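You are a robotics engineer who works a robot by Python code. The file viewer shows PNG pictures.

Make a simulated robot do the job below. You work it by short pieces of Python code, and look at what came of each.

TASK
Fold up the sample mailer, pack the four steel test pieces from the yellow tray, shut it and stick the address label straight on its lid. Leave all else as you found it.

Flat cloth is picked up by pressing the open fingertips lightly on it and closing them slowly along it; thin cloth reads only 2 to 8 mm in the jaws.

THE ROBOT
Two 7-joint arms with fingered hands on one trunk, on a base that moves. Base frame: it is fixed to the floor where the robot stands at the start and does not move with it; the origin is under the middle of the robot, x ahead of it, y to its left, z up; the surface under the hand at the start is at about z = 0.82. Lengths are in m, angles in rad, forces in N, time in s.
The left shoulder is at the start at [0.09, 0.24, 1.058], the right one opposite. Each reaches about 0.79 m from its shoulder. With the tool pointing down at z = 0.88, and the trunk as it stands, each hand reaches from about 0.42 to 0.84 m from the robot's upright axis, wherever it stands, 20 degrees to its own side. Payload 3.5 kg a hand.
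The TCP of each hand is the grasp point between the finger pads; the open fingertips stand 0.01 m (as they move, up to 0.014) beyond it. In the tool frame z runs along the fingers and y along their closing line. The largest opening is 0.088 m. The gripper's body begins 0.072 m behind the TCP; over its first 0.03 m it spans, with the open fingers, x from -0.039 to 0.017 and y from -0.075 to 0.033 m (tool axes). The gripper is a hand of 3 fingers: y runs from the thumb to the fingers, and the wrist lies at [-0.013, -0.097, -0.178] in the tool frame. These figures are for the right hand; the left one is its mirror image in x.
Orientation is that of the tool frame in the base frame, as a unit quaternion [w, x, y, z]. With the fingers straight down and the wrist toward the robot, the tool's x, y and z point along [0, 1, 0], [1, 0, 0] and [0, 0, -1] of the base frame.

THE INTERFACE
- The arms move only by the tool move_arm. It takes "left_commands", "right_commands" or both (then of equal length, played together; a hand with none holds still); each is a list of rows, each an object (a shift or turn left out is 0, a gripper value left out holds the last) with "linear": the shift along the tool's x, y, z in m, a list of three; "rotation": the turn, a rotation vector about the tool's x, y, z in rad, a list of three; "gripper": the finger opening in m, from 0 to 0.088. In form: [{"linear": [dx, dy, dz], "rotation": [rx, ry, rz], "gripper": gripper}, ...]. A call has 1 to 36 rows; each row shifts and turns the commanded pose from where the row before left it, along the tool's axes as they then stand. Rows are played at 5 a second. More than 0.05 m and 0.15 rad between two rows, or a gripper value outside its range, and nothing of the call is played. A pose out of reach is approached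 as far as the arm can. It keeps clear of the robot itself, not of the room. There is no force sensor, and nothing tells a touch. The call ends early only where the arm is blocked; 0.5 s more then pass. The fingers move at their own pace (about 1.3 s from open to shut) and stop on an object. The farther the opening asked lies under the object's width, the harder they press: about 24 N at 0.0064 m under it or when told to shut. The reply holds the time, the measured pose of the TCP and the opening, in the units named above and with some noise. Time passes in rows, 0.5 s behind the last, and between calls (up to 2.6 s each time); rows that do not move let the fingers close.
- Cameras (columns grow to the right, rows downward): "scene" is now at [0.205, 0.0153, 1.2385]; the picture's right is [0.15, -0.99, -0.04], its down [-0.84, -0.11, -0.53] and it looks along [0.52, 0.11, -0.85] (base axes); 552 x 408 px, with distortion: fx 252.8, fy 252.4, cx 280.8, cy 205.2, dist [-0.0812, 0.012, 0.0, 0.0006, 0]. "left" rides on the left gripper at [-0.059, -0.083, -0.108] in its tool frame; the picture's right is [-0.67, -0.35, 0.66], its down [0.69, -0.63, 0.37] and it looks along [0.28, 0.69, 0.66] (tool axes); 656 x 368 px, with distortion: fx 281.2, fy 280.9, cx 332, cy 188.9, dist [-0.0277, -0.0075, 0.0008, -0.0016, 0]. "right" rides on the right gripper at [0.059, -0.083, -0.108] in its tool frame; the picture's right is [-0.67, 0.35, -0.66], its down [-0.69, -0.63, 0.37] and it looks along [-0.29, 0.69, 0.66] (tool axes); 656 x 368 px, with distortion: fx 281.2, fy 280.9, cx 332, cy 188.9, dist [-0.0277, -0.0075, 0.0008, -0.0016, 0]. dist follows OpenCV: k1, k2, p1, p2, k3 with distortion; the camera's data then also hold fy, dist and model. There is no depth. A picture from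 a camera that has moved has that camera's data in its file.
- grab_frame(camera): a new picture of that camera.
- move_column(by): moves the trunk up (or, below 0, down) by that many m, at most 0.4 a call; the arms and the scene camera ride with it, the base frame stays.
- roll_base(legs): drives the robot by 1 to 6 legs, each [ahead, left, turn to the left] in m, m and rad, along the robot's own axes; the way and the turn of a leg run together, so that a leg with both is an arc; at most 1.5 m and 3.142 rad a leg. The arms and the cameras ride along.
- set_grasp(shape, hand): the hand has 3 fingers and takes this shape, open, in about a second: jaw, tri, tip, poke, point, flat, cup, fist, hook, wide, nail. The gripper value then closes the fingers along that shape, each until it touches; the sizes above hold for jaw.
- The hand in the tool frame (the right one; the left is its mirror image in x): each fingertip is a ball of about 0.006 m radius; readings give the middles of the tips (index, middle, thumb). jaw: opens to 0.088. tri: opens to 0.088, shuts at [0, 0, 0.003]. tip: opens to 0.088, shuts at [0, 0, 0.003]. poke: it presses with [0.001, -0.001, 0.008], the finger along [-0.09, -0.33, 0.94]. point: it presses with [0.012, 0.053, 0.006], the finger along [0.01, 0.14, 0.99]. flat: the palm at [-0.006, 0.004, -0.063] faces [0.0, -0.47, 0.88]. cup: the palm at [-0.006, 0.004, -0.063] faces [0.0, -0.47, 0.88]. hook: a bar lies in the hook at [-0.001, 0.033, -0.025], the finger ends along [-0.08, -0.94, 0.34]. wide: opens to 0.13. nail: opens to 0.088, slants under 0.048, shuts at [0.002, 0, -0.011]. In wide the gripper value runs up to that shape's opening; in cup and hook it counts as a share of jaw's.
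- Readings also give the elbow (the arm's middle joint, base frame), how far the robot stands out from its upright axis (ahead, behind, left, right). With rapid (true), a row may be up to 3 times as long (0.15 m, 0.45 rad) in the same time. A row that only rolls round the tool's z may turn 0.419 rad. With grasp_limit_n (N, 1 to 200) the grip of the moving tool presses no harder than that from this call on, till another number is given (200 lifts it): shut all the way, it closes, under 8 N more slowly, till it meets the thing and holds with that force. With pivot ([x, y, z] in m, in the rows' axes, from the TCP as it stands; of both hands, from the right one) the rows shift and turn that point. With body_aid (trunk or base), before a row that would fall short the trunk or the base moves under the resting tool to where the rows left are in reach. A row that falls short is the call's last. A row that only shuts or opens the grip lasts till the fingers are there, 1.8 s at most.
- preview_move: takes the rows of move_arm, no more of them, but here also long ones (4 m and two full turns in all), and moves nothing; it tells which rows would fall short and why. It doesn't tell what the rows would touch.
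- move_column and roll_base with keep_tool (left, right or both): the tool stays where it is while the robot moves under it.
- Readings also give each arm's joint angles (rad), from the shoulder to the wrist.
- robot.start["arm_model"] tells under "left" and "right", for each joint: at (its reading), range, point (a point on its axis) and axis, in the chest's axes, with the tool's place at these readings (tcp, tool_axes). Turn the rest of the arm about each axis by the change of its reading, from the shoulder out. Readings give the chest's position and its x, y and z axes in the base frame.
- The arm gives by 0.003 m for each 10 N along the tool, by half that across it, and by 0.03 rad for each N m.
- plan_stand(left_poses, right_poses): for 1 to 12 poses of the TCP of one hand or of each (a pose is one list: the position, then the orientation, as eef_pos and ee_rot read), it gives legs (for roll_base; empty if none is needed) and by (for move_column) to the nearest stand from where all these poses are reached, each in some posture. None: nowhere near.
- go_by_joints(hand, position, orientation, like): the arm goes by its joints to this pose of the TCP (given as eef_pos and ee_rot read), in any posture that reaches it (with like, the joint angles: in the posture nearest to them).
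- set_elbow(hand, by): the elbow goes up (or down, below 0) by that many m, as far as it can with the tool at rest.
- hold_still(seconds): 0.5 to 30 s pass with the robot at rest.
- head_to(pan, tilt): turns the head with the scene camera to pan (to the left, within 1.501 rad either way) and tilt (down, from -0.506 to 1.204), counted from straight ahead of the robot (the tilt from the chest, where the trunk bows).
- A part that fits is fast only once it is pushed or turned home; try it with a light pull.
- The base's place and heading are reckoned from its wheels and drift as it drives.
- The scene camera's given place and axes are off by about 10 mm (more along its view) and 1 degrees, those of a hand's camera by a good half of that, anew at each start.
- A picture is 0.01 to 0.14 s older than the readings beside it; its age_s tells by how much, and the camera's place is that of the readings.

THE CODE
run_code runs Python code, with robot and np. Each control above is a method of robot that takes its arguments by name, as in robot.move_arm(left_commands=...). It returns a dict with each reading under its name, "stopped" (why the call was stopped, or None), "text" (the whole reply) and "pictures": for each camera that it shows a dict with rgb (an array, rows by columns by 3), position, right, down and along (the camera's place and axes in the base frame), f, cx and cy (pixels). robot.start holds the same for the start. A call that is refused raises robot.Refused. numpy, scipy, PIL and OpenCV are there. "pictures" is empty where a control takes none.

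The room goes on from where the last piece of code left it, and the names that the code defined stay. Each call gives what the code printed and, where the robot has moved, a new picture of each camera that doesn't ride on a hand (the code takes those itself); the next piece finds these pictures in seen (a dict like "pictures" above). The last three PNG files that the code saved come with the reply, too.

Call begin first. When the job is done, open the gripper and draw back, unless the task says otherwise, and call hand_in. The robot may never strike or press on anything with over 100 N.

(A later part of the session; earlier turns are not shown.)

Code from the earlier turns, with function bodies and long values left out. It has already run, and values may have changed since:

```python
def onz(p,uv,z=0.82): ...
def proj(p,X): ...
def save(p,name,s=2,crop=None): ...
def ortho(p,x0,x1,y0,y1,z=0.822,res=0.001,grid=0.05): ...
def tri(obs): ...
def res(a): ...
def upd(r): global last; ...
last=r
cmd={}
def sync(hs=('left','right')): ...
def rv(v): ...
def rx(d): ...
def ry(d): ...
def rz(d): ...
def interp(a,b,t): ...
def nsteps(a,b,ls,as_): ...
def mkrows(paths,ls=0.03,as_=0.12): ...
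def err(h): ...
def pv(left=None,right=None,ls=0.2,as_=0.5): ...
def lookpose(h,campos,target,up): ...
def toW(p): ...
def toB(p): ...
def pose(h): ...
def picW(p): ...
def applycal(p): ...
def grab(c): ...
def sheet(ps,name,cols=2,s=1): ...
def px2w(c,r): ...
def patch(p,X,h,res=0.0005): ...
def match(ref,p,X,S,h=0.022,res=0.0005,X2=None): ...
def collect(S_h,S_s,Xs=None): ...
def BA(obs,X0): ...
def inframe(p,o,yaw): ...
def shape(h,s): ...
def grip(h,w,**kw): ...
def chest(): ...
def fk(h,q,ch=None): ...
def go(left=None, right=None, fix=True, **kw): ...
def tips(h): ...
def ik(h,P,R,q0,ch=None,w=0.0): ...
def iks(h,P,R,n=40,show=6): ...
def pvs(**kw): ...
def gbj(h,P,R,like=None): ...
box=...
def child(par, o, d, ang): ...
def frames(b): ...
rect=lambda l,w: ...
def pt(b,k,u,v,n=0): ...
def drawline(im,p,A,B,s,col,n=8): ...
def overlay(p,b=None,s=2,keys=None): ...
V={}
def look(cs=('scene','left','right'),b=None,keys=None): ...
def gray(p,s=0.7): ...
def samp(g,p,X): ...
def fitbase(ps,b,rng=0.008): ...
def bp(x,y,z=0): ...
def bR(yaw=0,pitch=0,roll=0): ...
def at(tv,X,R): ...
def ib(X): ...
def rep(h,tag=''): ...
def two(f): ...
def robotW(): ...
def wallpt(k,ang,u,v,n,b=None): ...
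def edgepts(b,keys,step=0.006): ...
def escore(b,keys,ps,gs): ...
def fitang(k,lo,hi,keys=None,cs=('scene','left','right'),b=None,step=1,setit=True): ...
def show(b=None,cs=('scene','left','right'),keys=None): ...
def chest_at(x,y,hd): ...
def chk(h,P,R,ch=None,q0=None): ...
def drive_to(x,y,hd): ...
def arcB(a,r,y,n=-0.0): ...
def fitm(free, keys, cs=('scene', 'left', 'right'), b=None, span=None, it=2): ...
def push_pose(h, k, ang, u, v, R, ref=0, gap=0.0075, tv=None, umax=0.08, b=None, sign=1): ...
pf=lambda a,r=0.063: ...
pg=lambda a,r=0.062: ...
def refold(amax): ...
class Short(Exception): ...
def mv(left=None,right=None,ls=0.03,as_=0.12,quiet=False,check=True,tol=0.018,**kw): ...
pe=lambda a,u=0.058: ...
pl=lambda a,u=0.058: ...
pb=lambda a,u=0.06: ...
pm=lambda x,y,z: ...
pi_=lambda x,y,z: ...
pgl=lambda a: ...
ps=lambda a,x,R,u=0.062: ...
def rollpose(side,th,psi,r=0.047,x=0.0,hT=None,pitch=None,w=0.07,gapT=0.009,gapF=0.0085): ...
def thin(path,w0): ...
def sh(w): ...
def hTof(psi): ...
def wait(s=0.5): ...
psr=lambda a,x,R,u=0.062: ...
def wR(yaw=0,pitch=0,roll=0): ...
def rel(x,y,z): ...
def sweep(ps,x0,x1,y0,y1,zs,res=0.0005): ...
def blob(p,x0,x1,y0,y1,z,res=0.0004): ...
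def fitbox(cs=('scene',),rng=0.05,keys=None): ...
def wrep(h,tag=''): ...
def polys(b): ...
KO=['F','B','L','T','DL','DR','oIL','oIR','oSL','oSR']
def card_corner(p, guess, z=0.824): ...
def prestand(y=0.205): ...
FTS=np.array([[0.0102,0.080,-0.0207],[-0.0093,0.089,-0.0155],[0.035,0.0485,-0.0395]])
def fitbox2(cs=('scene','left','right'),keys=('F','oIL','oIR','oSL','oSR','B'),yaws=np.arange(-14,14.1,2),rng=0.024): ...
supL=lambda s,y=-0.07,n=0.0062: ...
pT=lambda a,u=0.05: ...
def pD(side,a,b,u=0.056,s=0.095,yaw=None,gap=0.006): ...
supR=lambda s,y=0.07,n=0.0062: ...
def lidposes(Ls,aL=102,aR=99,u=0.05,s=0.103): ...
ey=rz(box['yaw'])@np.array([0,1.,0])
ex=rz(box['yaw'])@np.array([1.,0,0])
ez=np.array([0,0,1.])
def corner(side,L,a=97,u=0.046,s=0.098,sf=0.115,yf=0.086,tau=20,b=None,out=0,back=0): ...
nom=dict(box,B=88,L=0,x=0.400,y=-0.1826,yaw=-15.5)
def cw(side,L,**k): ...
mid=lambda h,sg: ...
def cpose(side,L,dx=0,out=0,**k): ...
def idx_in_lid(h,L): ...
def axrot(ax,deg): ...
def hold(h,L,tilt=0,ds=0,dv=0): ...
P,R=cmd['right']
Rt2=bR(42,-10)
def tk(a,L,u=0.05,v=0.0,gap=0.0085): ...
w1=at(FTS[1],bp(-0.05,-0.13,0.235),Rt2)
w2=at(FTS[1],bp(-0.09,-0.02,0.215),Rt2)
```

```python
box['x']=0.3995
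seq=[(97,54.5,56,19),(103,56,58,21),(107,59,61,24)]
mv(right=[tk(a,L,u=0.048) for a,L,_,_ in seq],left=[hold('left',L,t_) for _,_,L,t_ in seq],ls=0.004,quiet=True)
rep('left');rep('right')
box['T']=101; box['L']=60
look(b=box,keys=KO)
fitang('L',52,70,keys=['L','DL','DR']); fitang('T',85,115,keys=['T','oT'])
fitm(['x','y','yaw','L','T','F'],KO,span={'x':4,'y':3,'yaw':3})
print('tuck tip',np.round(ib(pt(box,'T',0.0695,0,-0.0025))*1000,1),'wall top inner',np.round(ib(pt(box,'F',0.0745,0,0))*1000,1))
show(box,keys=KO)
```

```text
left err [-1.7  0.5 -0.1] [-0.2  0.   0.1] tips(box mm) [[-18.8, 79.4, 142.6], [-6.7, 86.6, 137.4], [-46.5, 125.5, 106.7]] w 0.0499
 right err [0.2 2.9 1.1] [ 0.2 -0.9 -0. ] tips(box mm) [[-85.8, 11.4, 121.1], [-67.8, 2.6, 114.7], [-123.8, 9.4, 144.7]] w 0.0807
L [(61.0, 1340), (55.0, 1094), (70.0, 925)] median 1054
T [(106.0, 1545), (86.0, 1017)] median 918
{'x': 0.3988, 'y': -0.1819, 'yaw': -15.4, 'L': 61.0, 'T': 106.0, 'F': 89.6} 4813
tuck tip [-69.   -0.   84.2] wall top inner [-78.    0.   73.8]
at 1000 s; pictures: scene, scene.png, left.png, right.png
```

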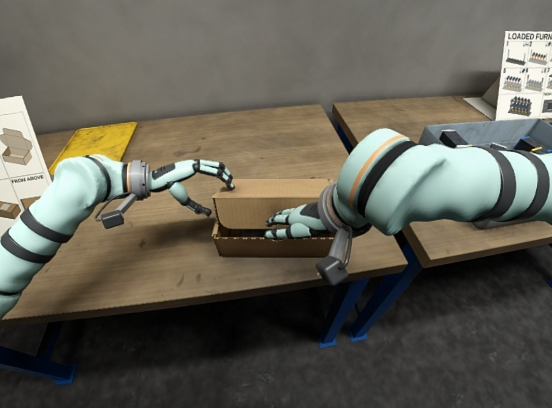

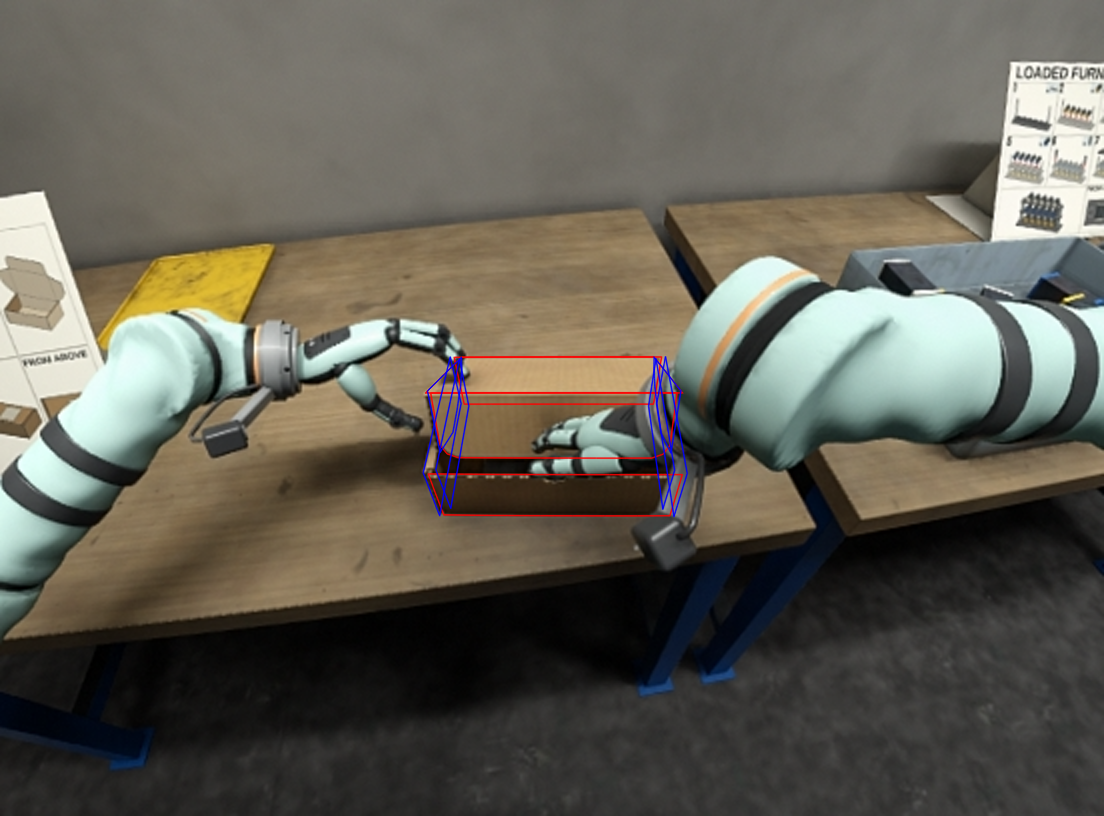

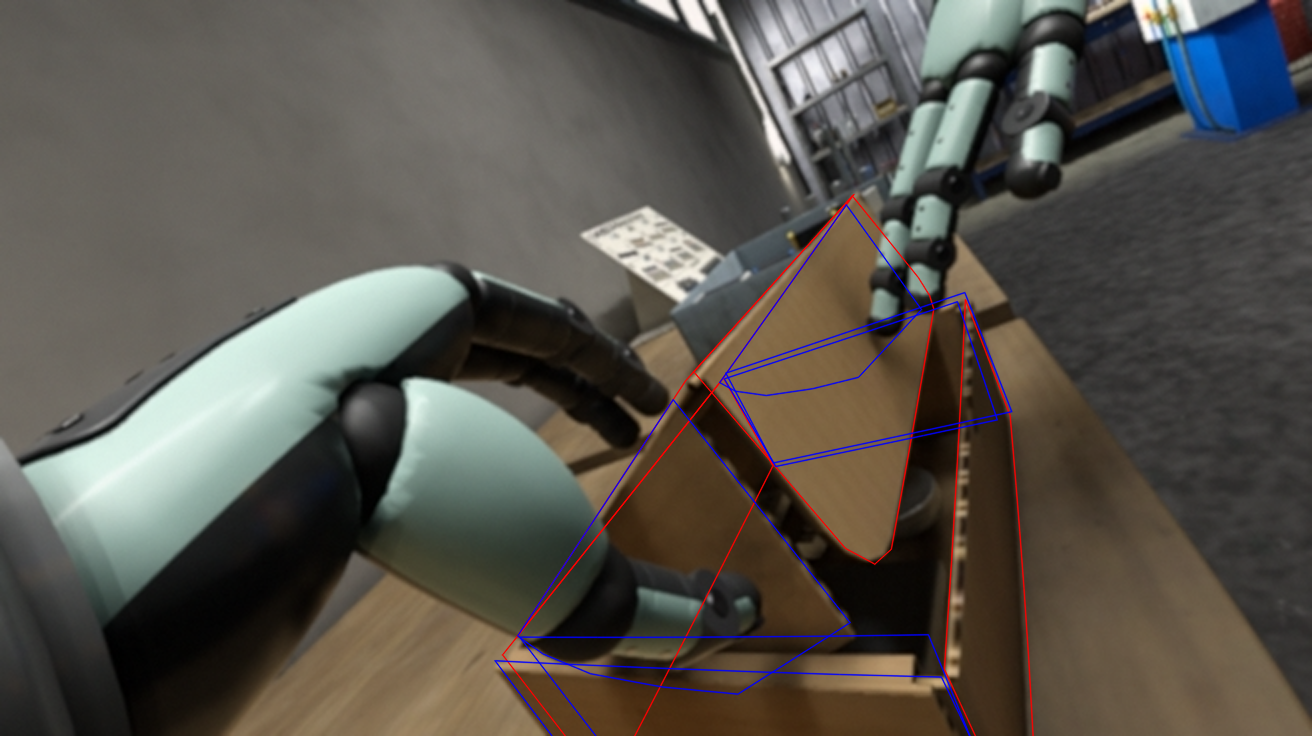

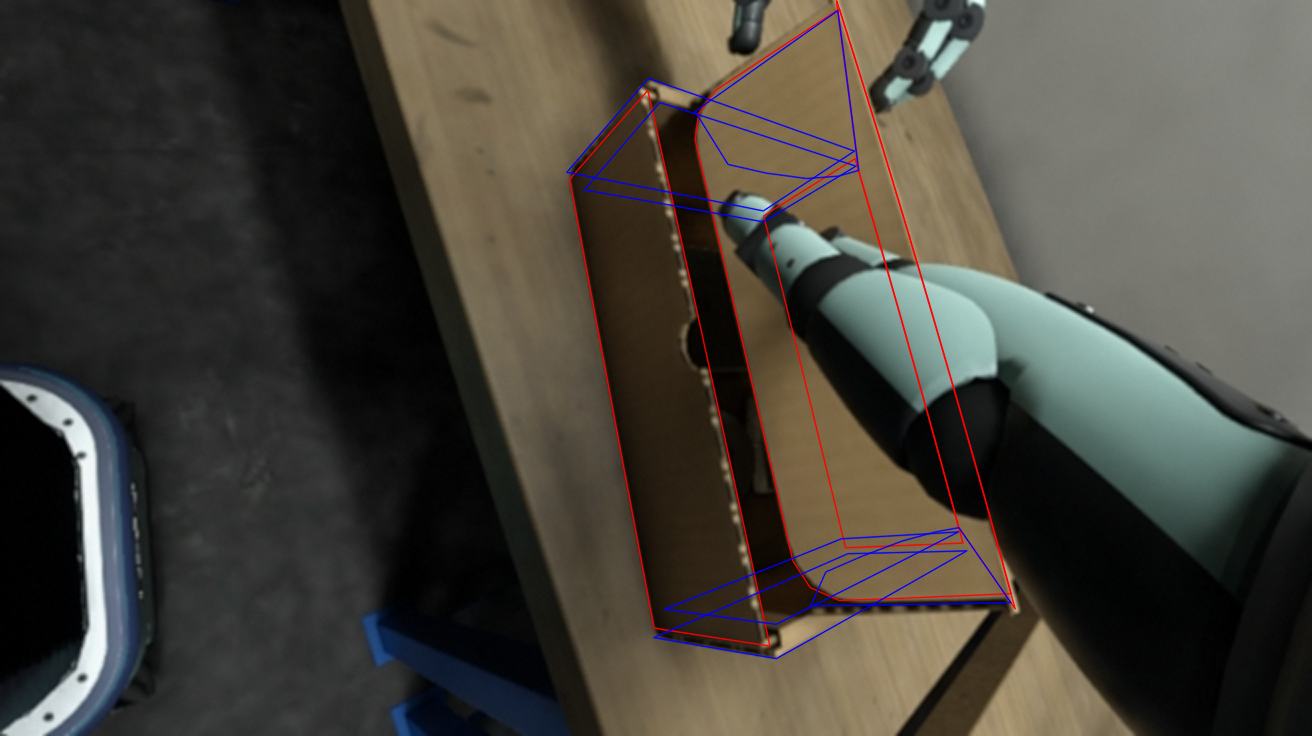

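```python
seq=[(106,62,64,27,0.047),(104,65.5,68,30,0.045),(102,69,72,34,0.042)]
mv(right=[tk(a,L,u=u) for a,L,_,_,u in seq],left=[hold('left',L,t_) for _,_,L,t_,_ in seq],ls=0.004,quiet=True)
rep('left');rep('right')
box['T']=101; box['L']=70
look(b=box,keys=KO)
fitang('L',60,78,keys=['L','DL','DR']); fitang('T',85,115,keys=['T','oT'])
print('tuck tip',np.round(ib(pt(box,'T',0.0695,0,-0.0025))*1000,1))
show(box,keys=['F','L','T'])
```

```text
left err [-0.6  0.7  0.4] [-0.3 -0.  -0. ] tips(box mm) [[-27.3, 80.5, 121.9], [-14.3, 87.0, 118.7], [-55.4, 131.3, 95.2]] w 0.052
 right err [-0.1  1.9 -1.1] [-0.1 -0.5 -0. ] tips(box mm) [[-92.3, 10.6, 99.4], [-73.1, 0.6, 94.6], [-130.0, 8.8, 123.3]] w 0.0807
L [(70.0, 1714), (78.0, 1120)] median 1109
T [(103.0, 1212)] median 927
tuck tip [-72.3  -0.   61.5]
at 1002 s; pictures: scene, scene.png, left.png, right.png
```

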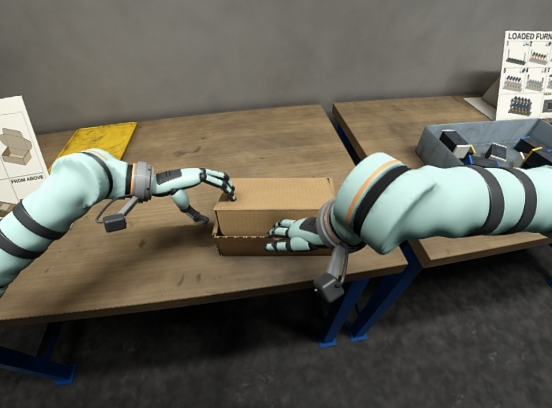

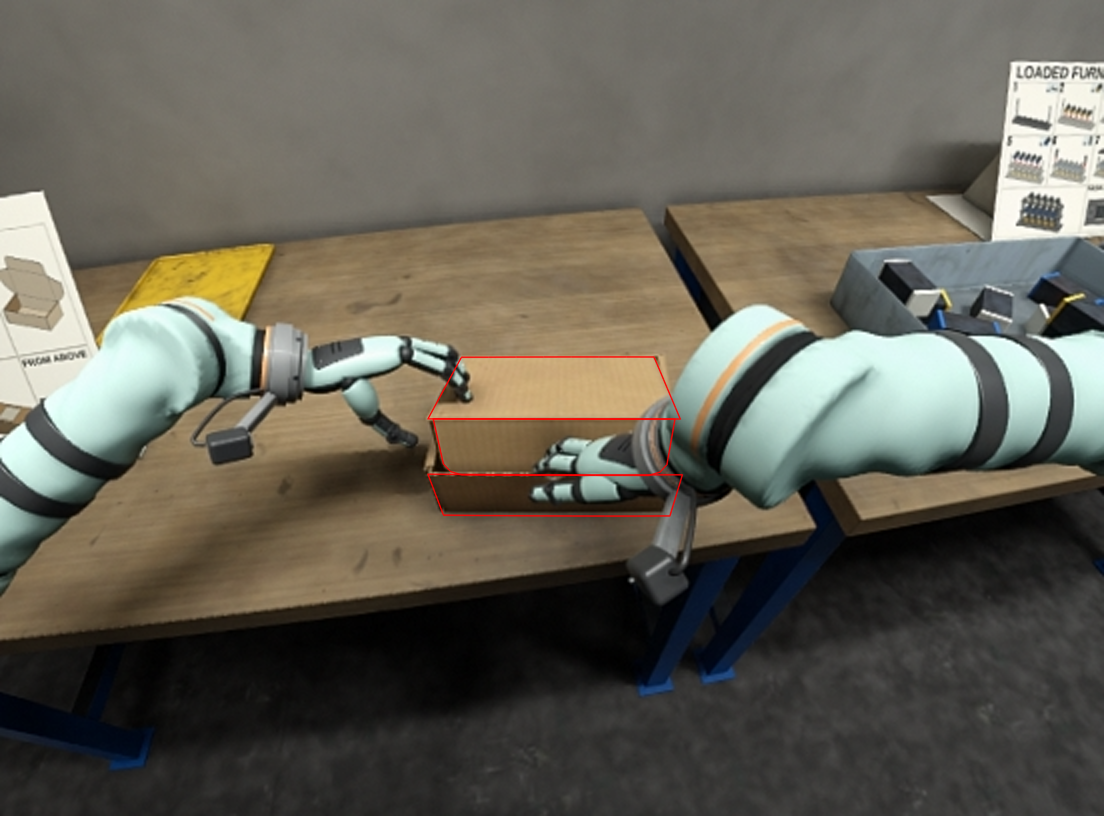

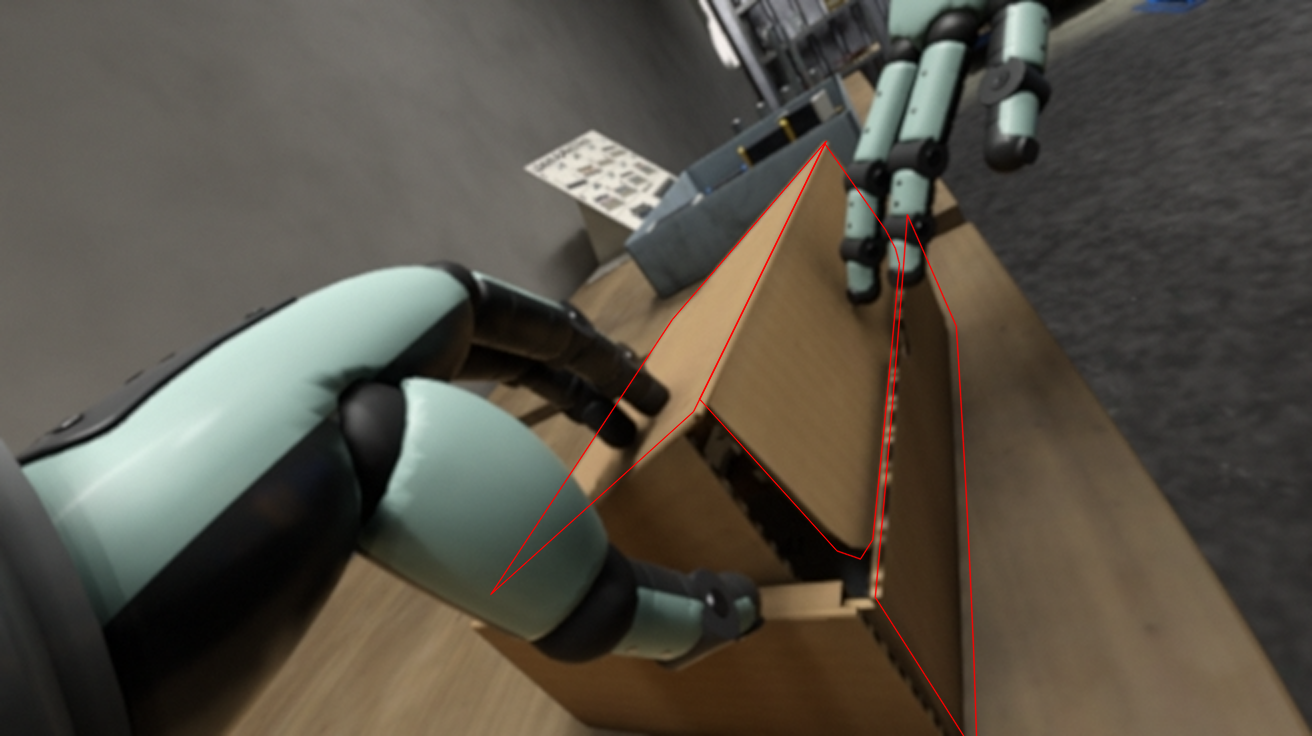

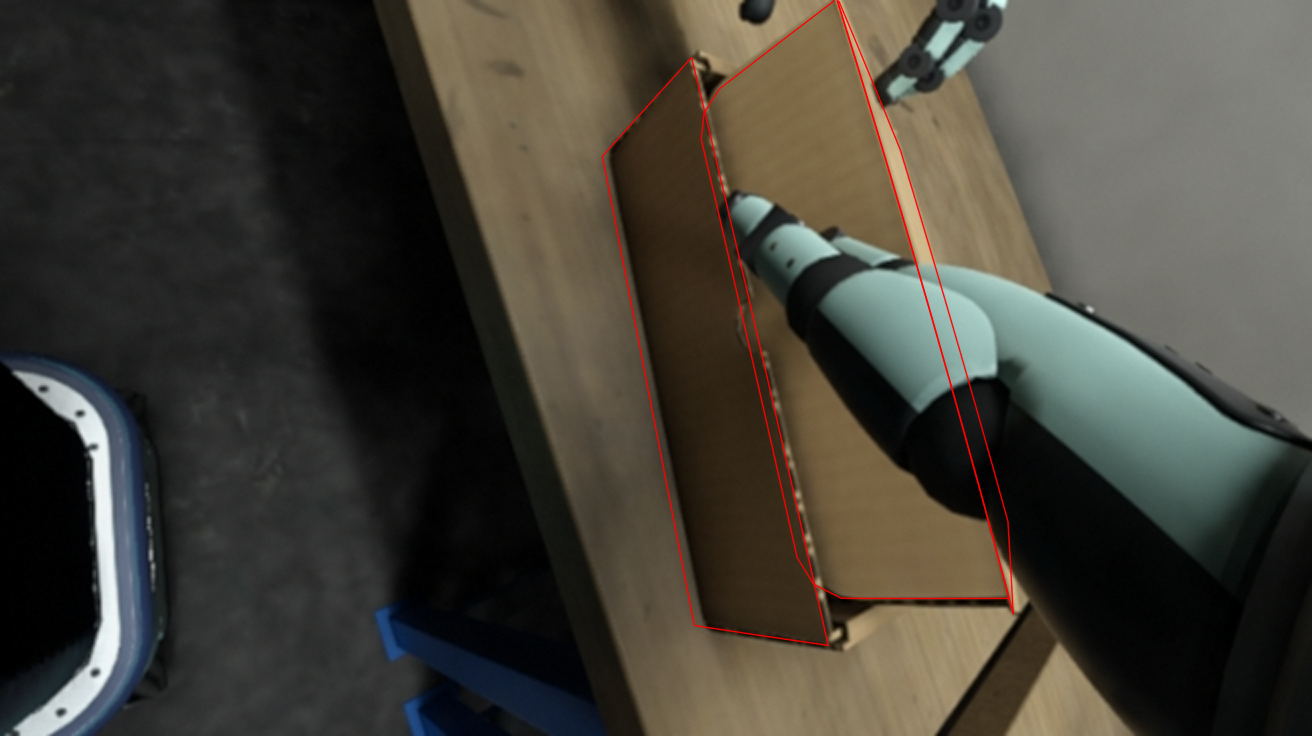

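```python
P,R=cmd['right']
mv(right=[(P-0.016*ex+0.004*ez,R),(P-0.025*ex+0.06*ez,R)],ls=0.008,quiet=True)
Rp=bR(45,-5)
def lidtop(L,s=0.125,v=-0.03,n=0.0): return at(FTS[1],pt(dict(nom,L=L),'L',s,v,-0.0085-n),Rp)
mv(right=[at(FTS[1],bp(-0.05,-0.03,0.16),Rp),lidtop(70,n=0.006)],ls=0.012,quiet=True)
rep('left');rep('right')
look(b=box,keys=['F','L','T'])
```

```text
left err [-0.6  1.6 -0.4] [-0.1  0.1 -0. ] tips(box mm) [[-28.4, 82.9, 121.2], [-16.1, 88.3, 117.7], [-55.6, 132.2, 94.5]] w 0.0502
 right err [-0.6  1.2 -1.4] [-0.2 -0.2 -0.6] tips(box mm) [[-49.3, -22.2, 139.3], [-29.4, -29.6, 134.1], [-88.3, -27.0, 160.7]] w 0.0807
at 1007 s; pictures: scene, scene.png, left.png, right.png
```

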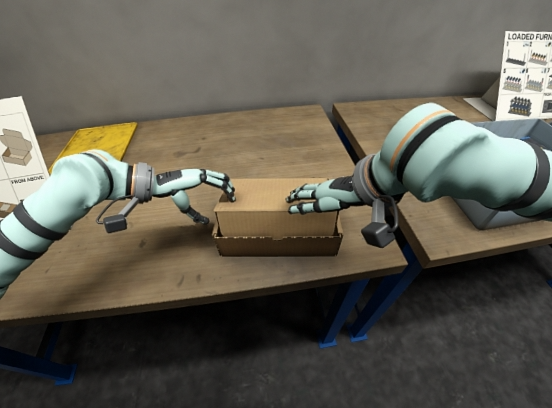

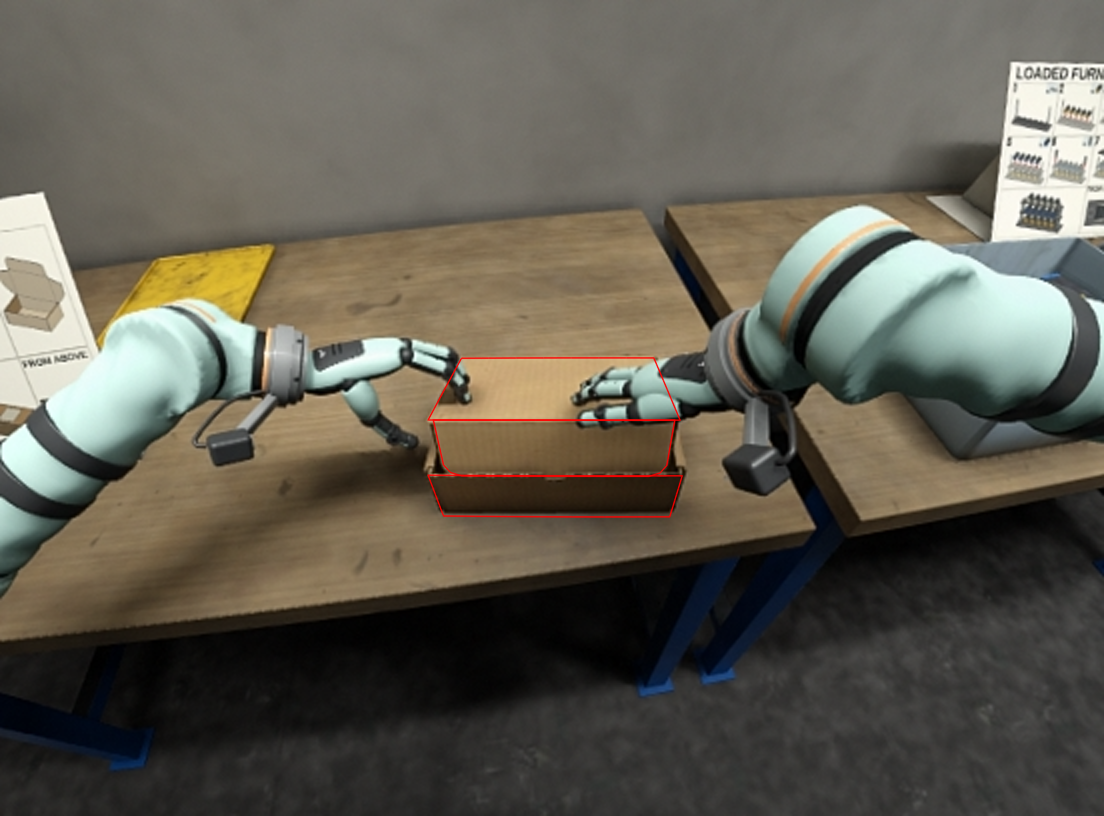

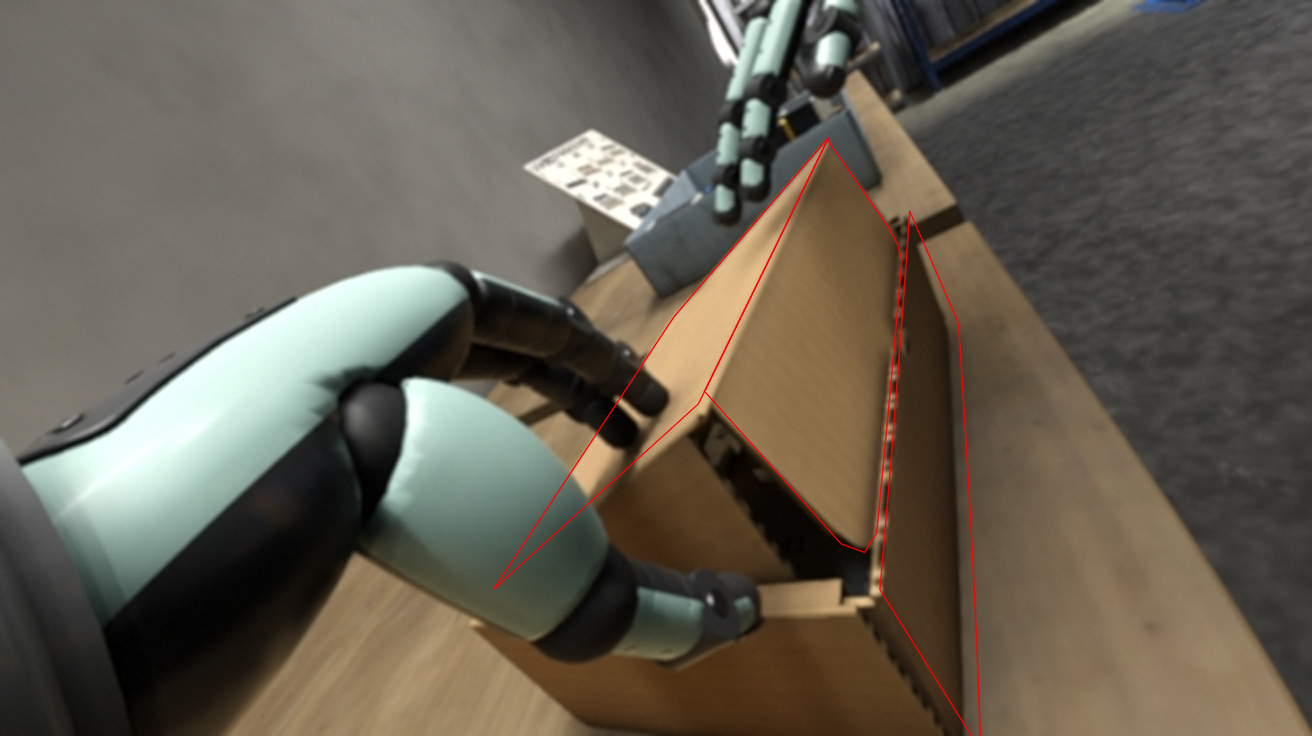

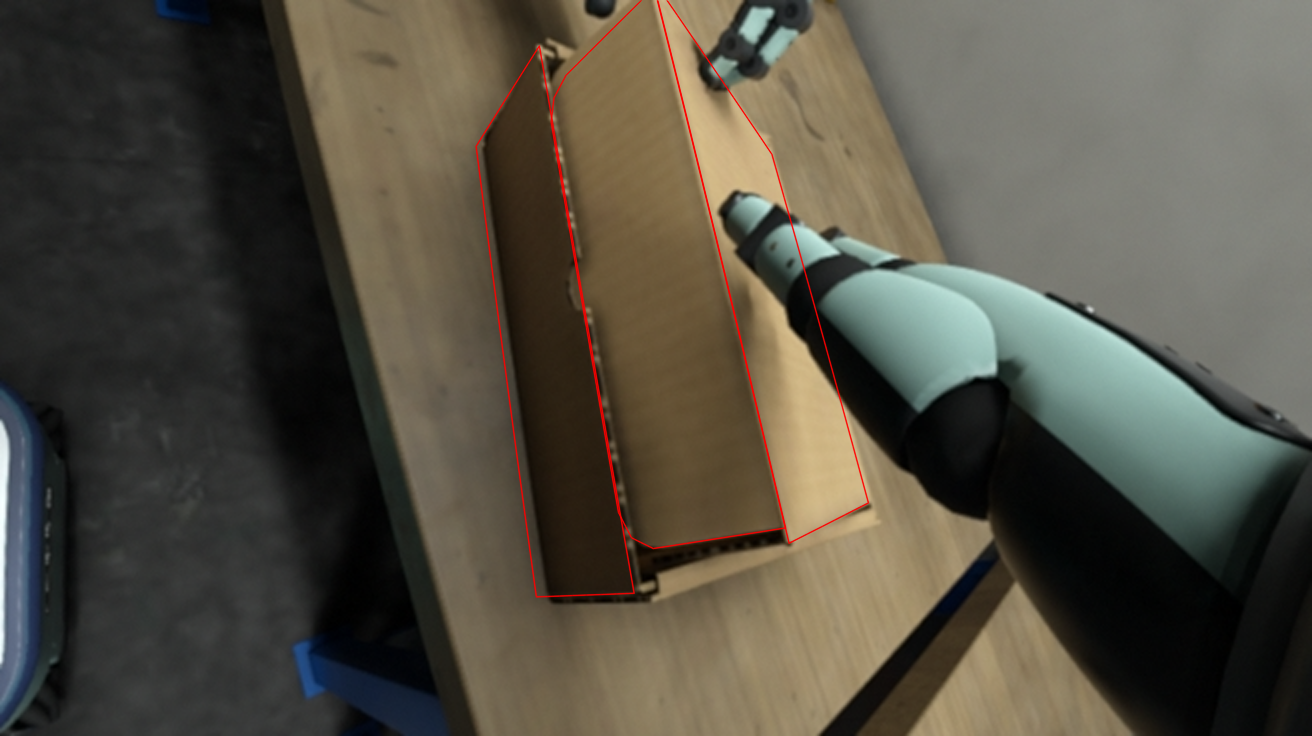

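```python
seq=[(72,34),(77,40),(83,47),(89,54)]
mv(right=[lidtop(L-0.5) for L,_ in seq],left=[hold('left',L+0.7,t_) for L,t_ in seq],ls=0.005,as_=0.06,quiet=True)
rep('left');rep('right')
box['T']=88; box['L']=88; box['x']=0.4005
look(b=box,keys=['F','L','T'])
fitang('L',78,96,keys=['L','oL'])
show(box,keys=['F','oL'])
```

```text
left err [ 1.   1.  -0.3] [-0.5 -0.3  0.2] tips(box mm) [[-34.6, 81.5, 84.5], [-22.0, 88.7, 84.0], [-62.4, 137.5, 77.5]] w 0.0507
 right err [ 0.9  2.3 -1.4] [-0.  -0.2 -0.6] tips(box mm) [[-61.8, -20.8, 95.3], [-42.0, -28.1, 90.0], [-100.8, -25.6, 116.7]] w 0.0807
L [(91.0, 2352), (96.0, 1949), (83.0, 1725)] median 1694
at 1010 s; pictures: scene, scene.png, left.png, right.png
```

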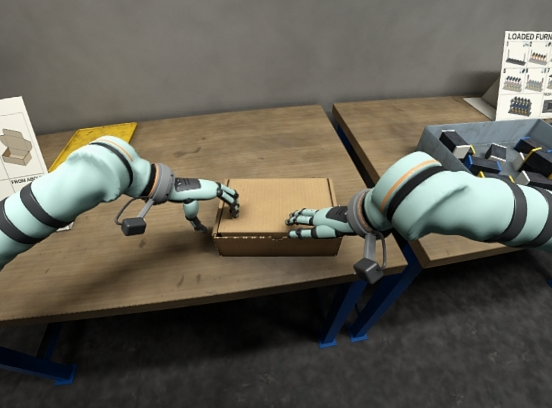

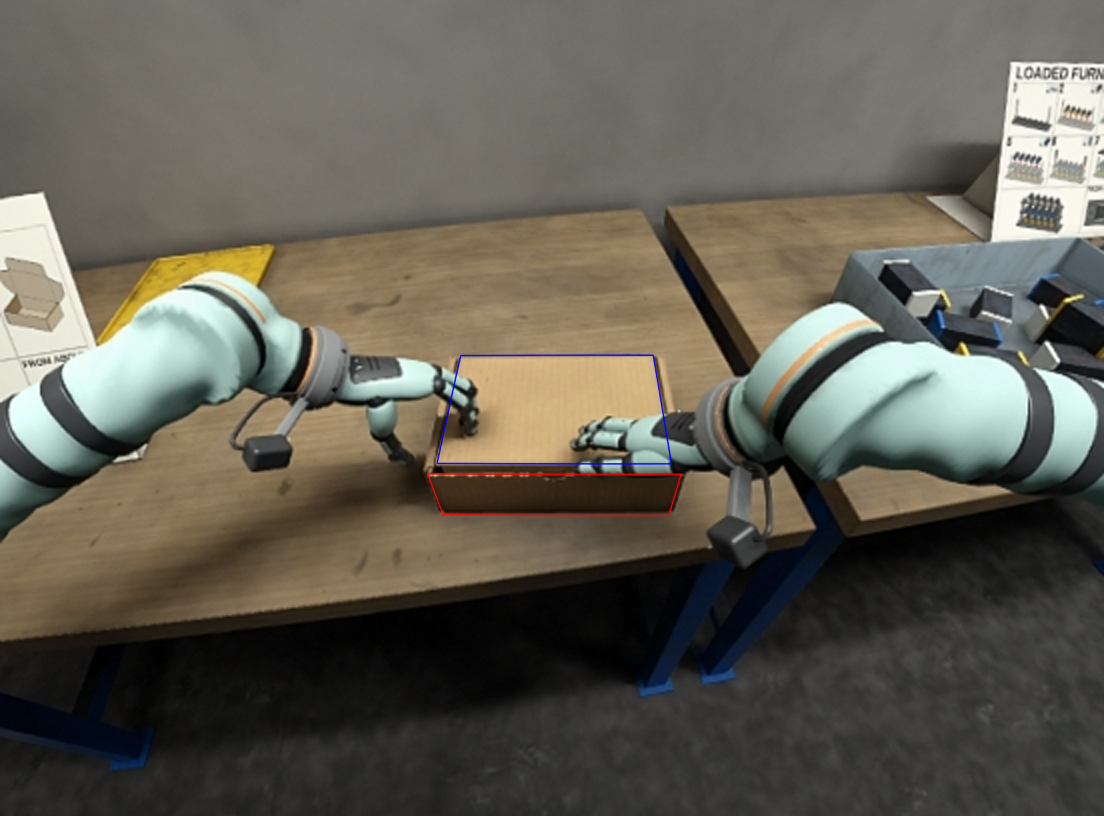

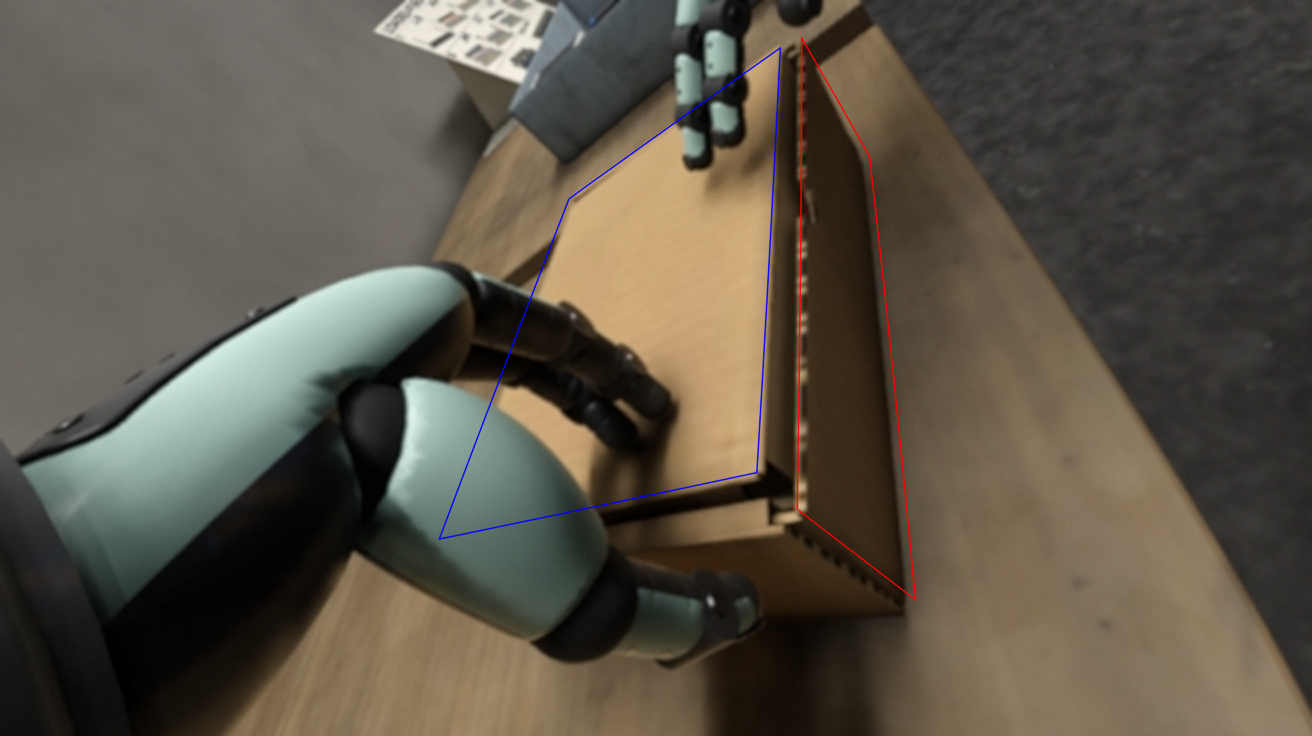

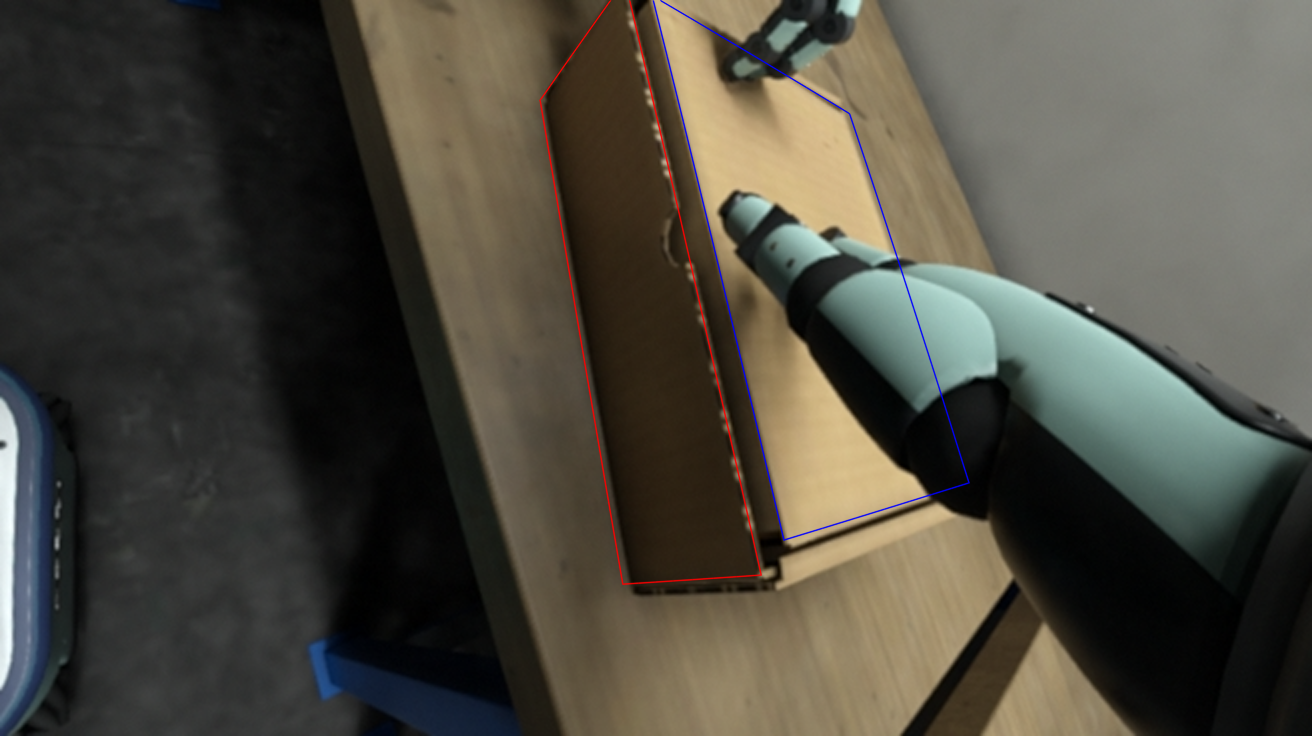

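```python
for L in (92,95):
    mv(right=lidtop(L+1.5),left=hold('left',L+0.3,58),ls=0.003,as_=0.06,quiet=True)
    rep('left',L);rep('right',L)
look(b=box,keys=['F','oL'])
fitang('L',85,100,keys=['L','oL'])
for c in V: save(V[c],c+'.png',2)
```

```text
92 left err [-1.9  0.2 -0.1] [-0.1 -0.3  0. ] tips(box mm) [[-39.3, 79.5, 79.0], [-26.7, 86.7, 79.0], [-67.0, 135.9, 76.4]] w 0.0499
92 right err [-0.7  1.6 -0.9] [-0.2 -0.2 -0.6] tips(box mm) [[-65.8, -22.3, 84.8], [-46.0, -29.6, 79.6], [-104.8, -27.0, 106.2]] w 0.0807
95 left err [-0.4  0.8  2.4] [-0.4 -0.5  0.3] tips(box mm) [[-37.9, 80.4, 75.5], [-25.7, 87.8, 77.3], [-65.8, 136.7, 72.4]] w 0.0511
95 right err [ 1.2  1.8 -1.1] [-0.1 -0.3 -0.5] tips(box mm) [[-64.3, -21.6, 78.1], [-43.4, -29.0, 73.8], [-103.3, -26.4, 99.5]] w 0.0807
L [(95.0, 2445)] median 1780
at 1012 s; pictures: scene, fist.png, tip.png, flat.png
```

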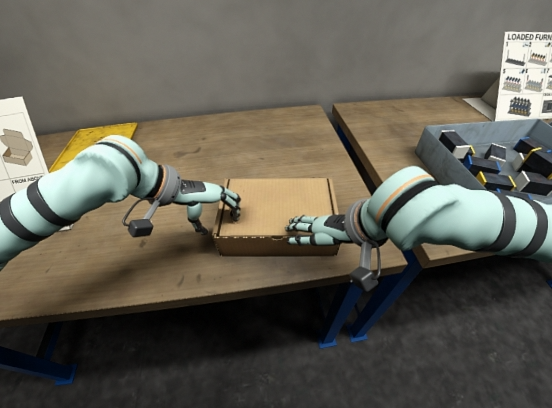

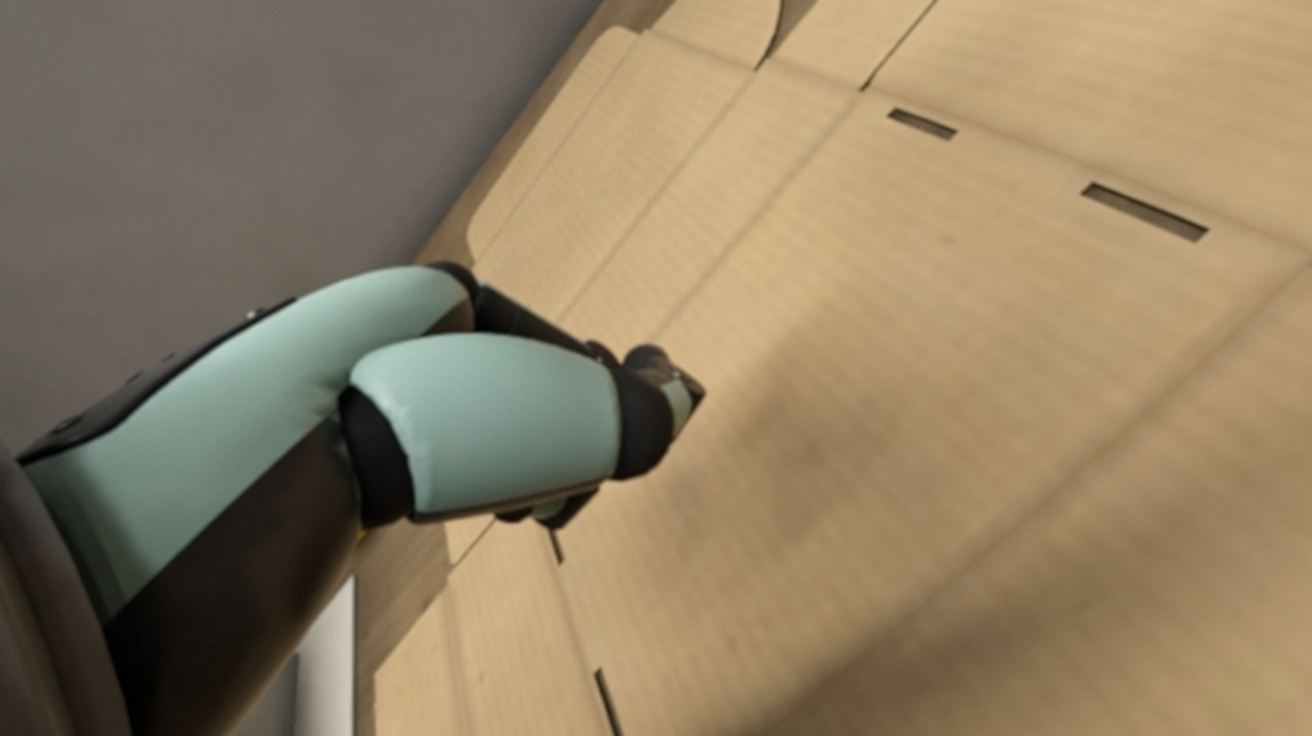

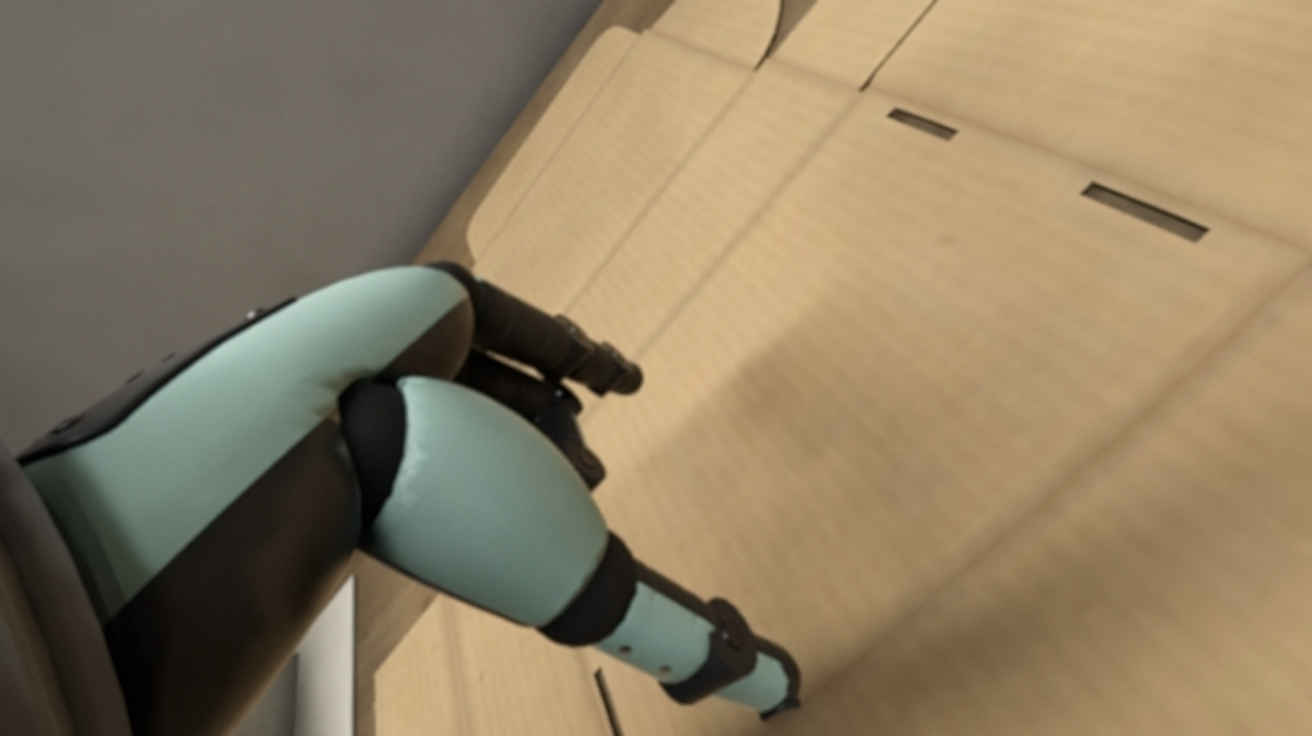

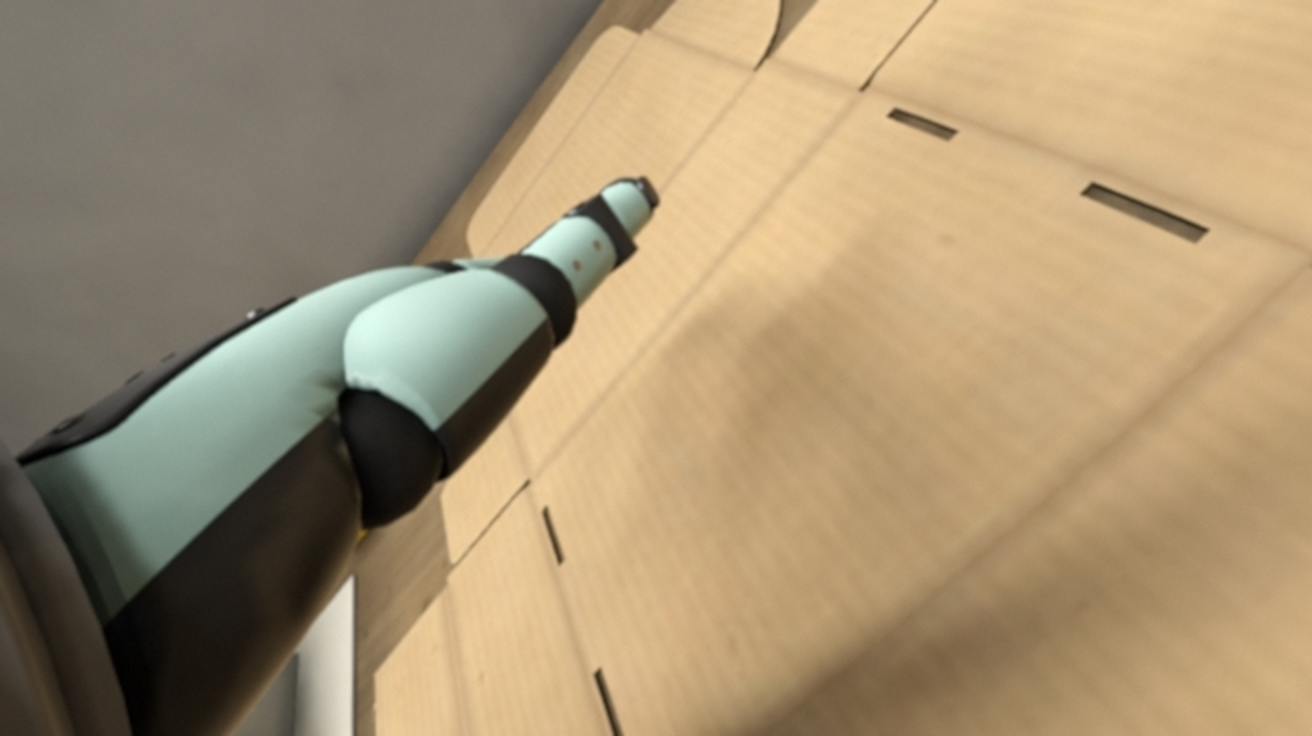

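```python
for k in list(V):
    if k not in ('scene','left','right'): del V[k]
def raw(cs=('scene','left','right'),s=2):
    for c in cs:
        V[c]=grab(c); save(V[c],c+'.png',s)
wait(6)
raw(); rep('left'); rep('right')
```

```text
left err [-1.   0.3  4.2] [-0.5 -0.5  0.3] tips(box mm) [[-38.3, 79.8, 77.4], [-26.7, 87.3, 77.1], [-66.3, 136.1, 74.2]] w 0.0506
 right err [ 1.1  2.  -0.6] [-0.1 -0.4 -0.5] tips(box mm) [[-64.4, -21.4, 78.8], [-44.7, -28.8, 74.0], [-103.3, -25.8, 100.2]] w 0.0807
at 1018 s; pictures: scene, scene.png, left.png, right.png
```

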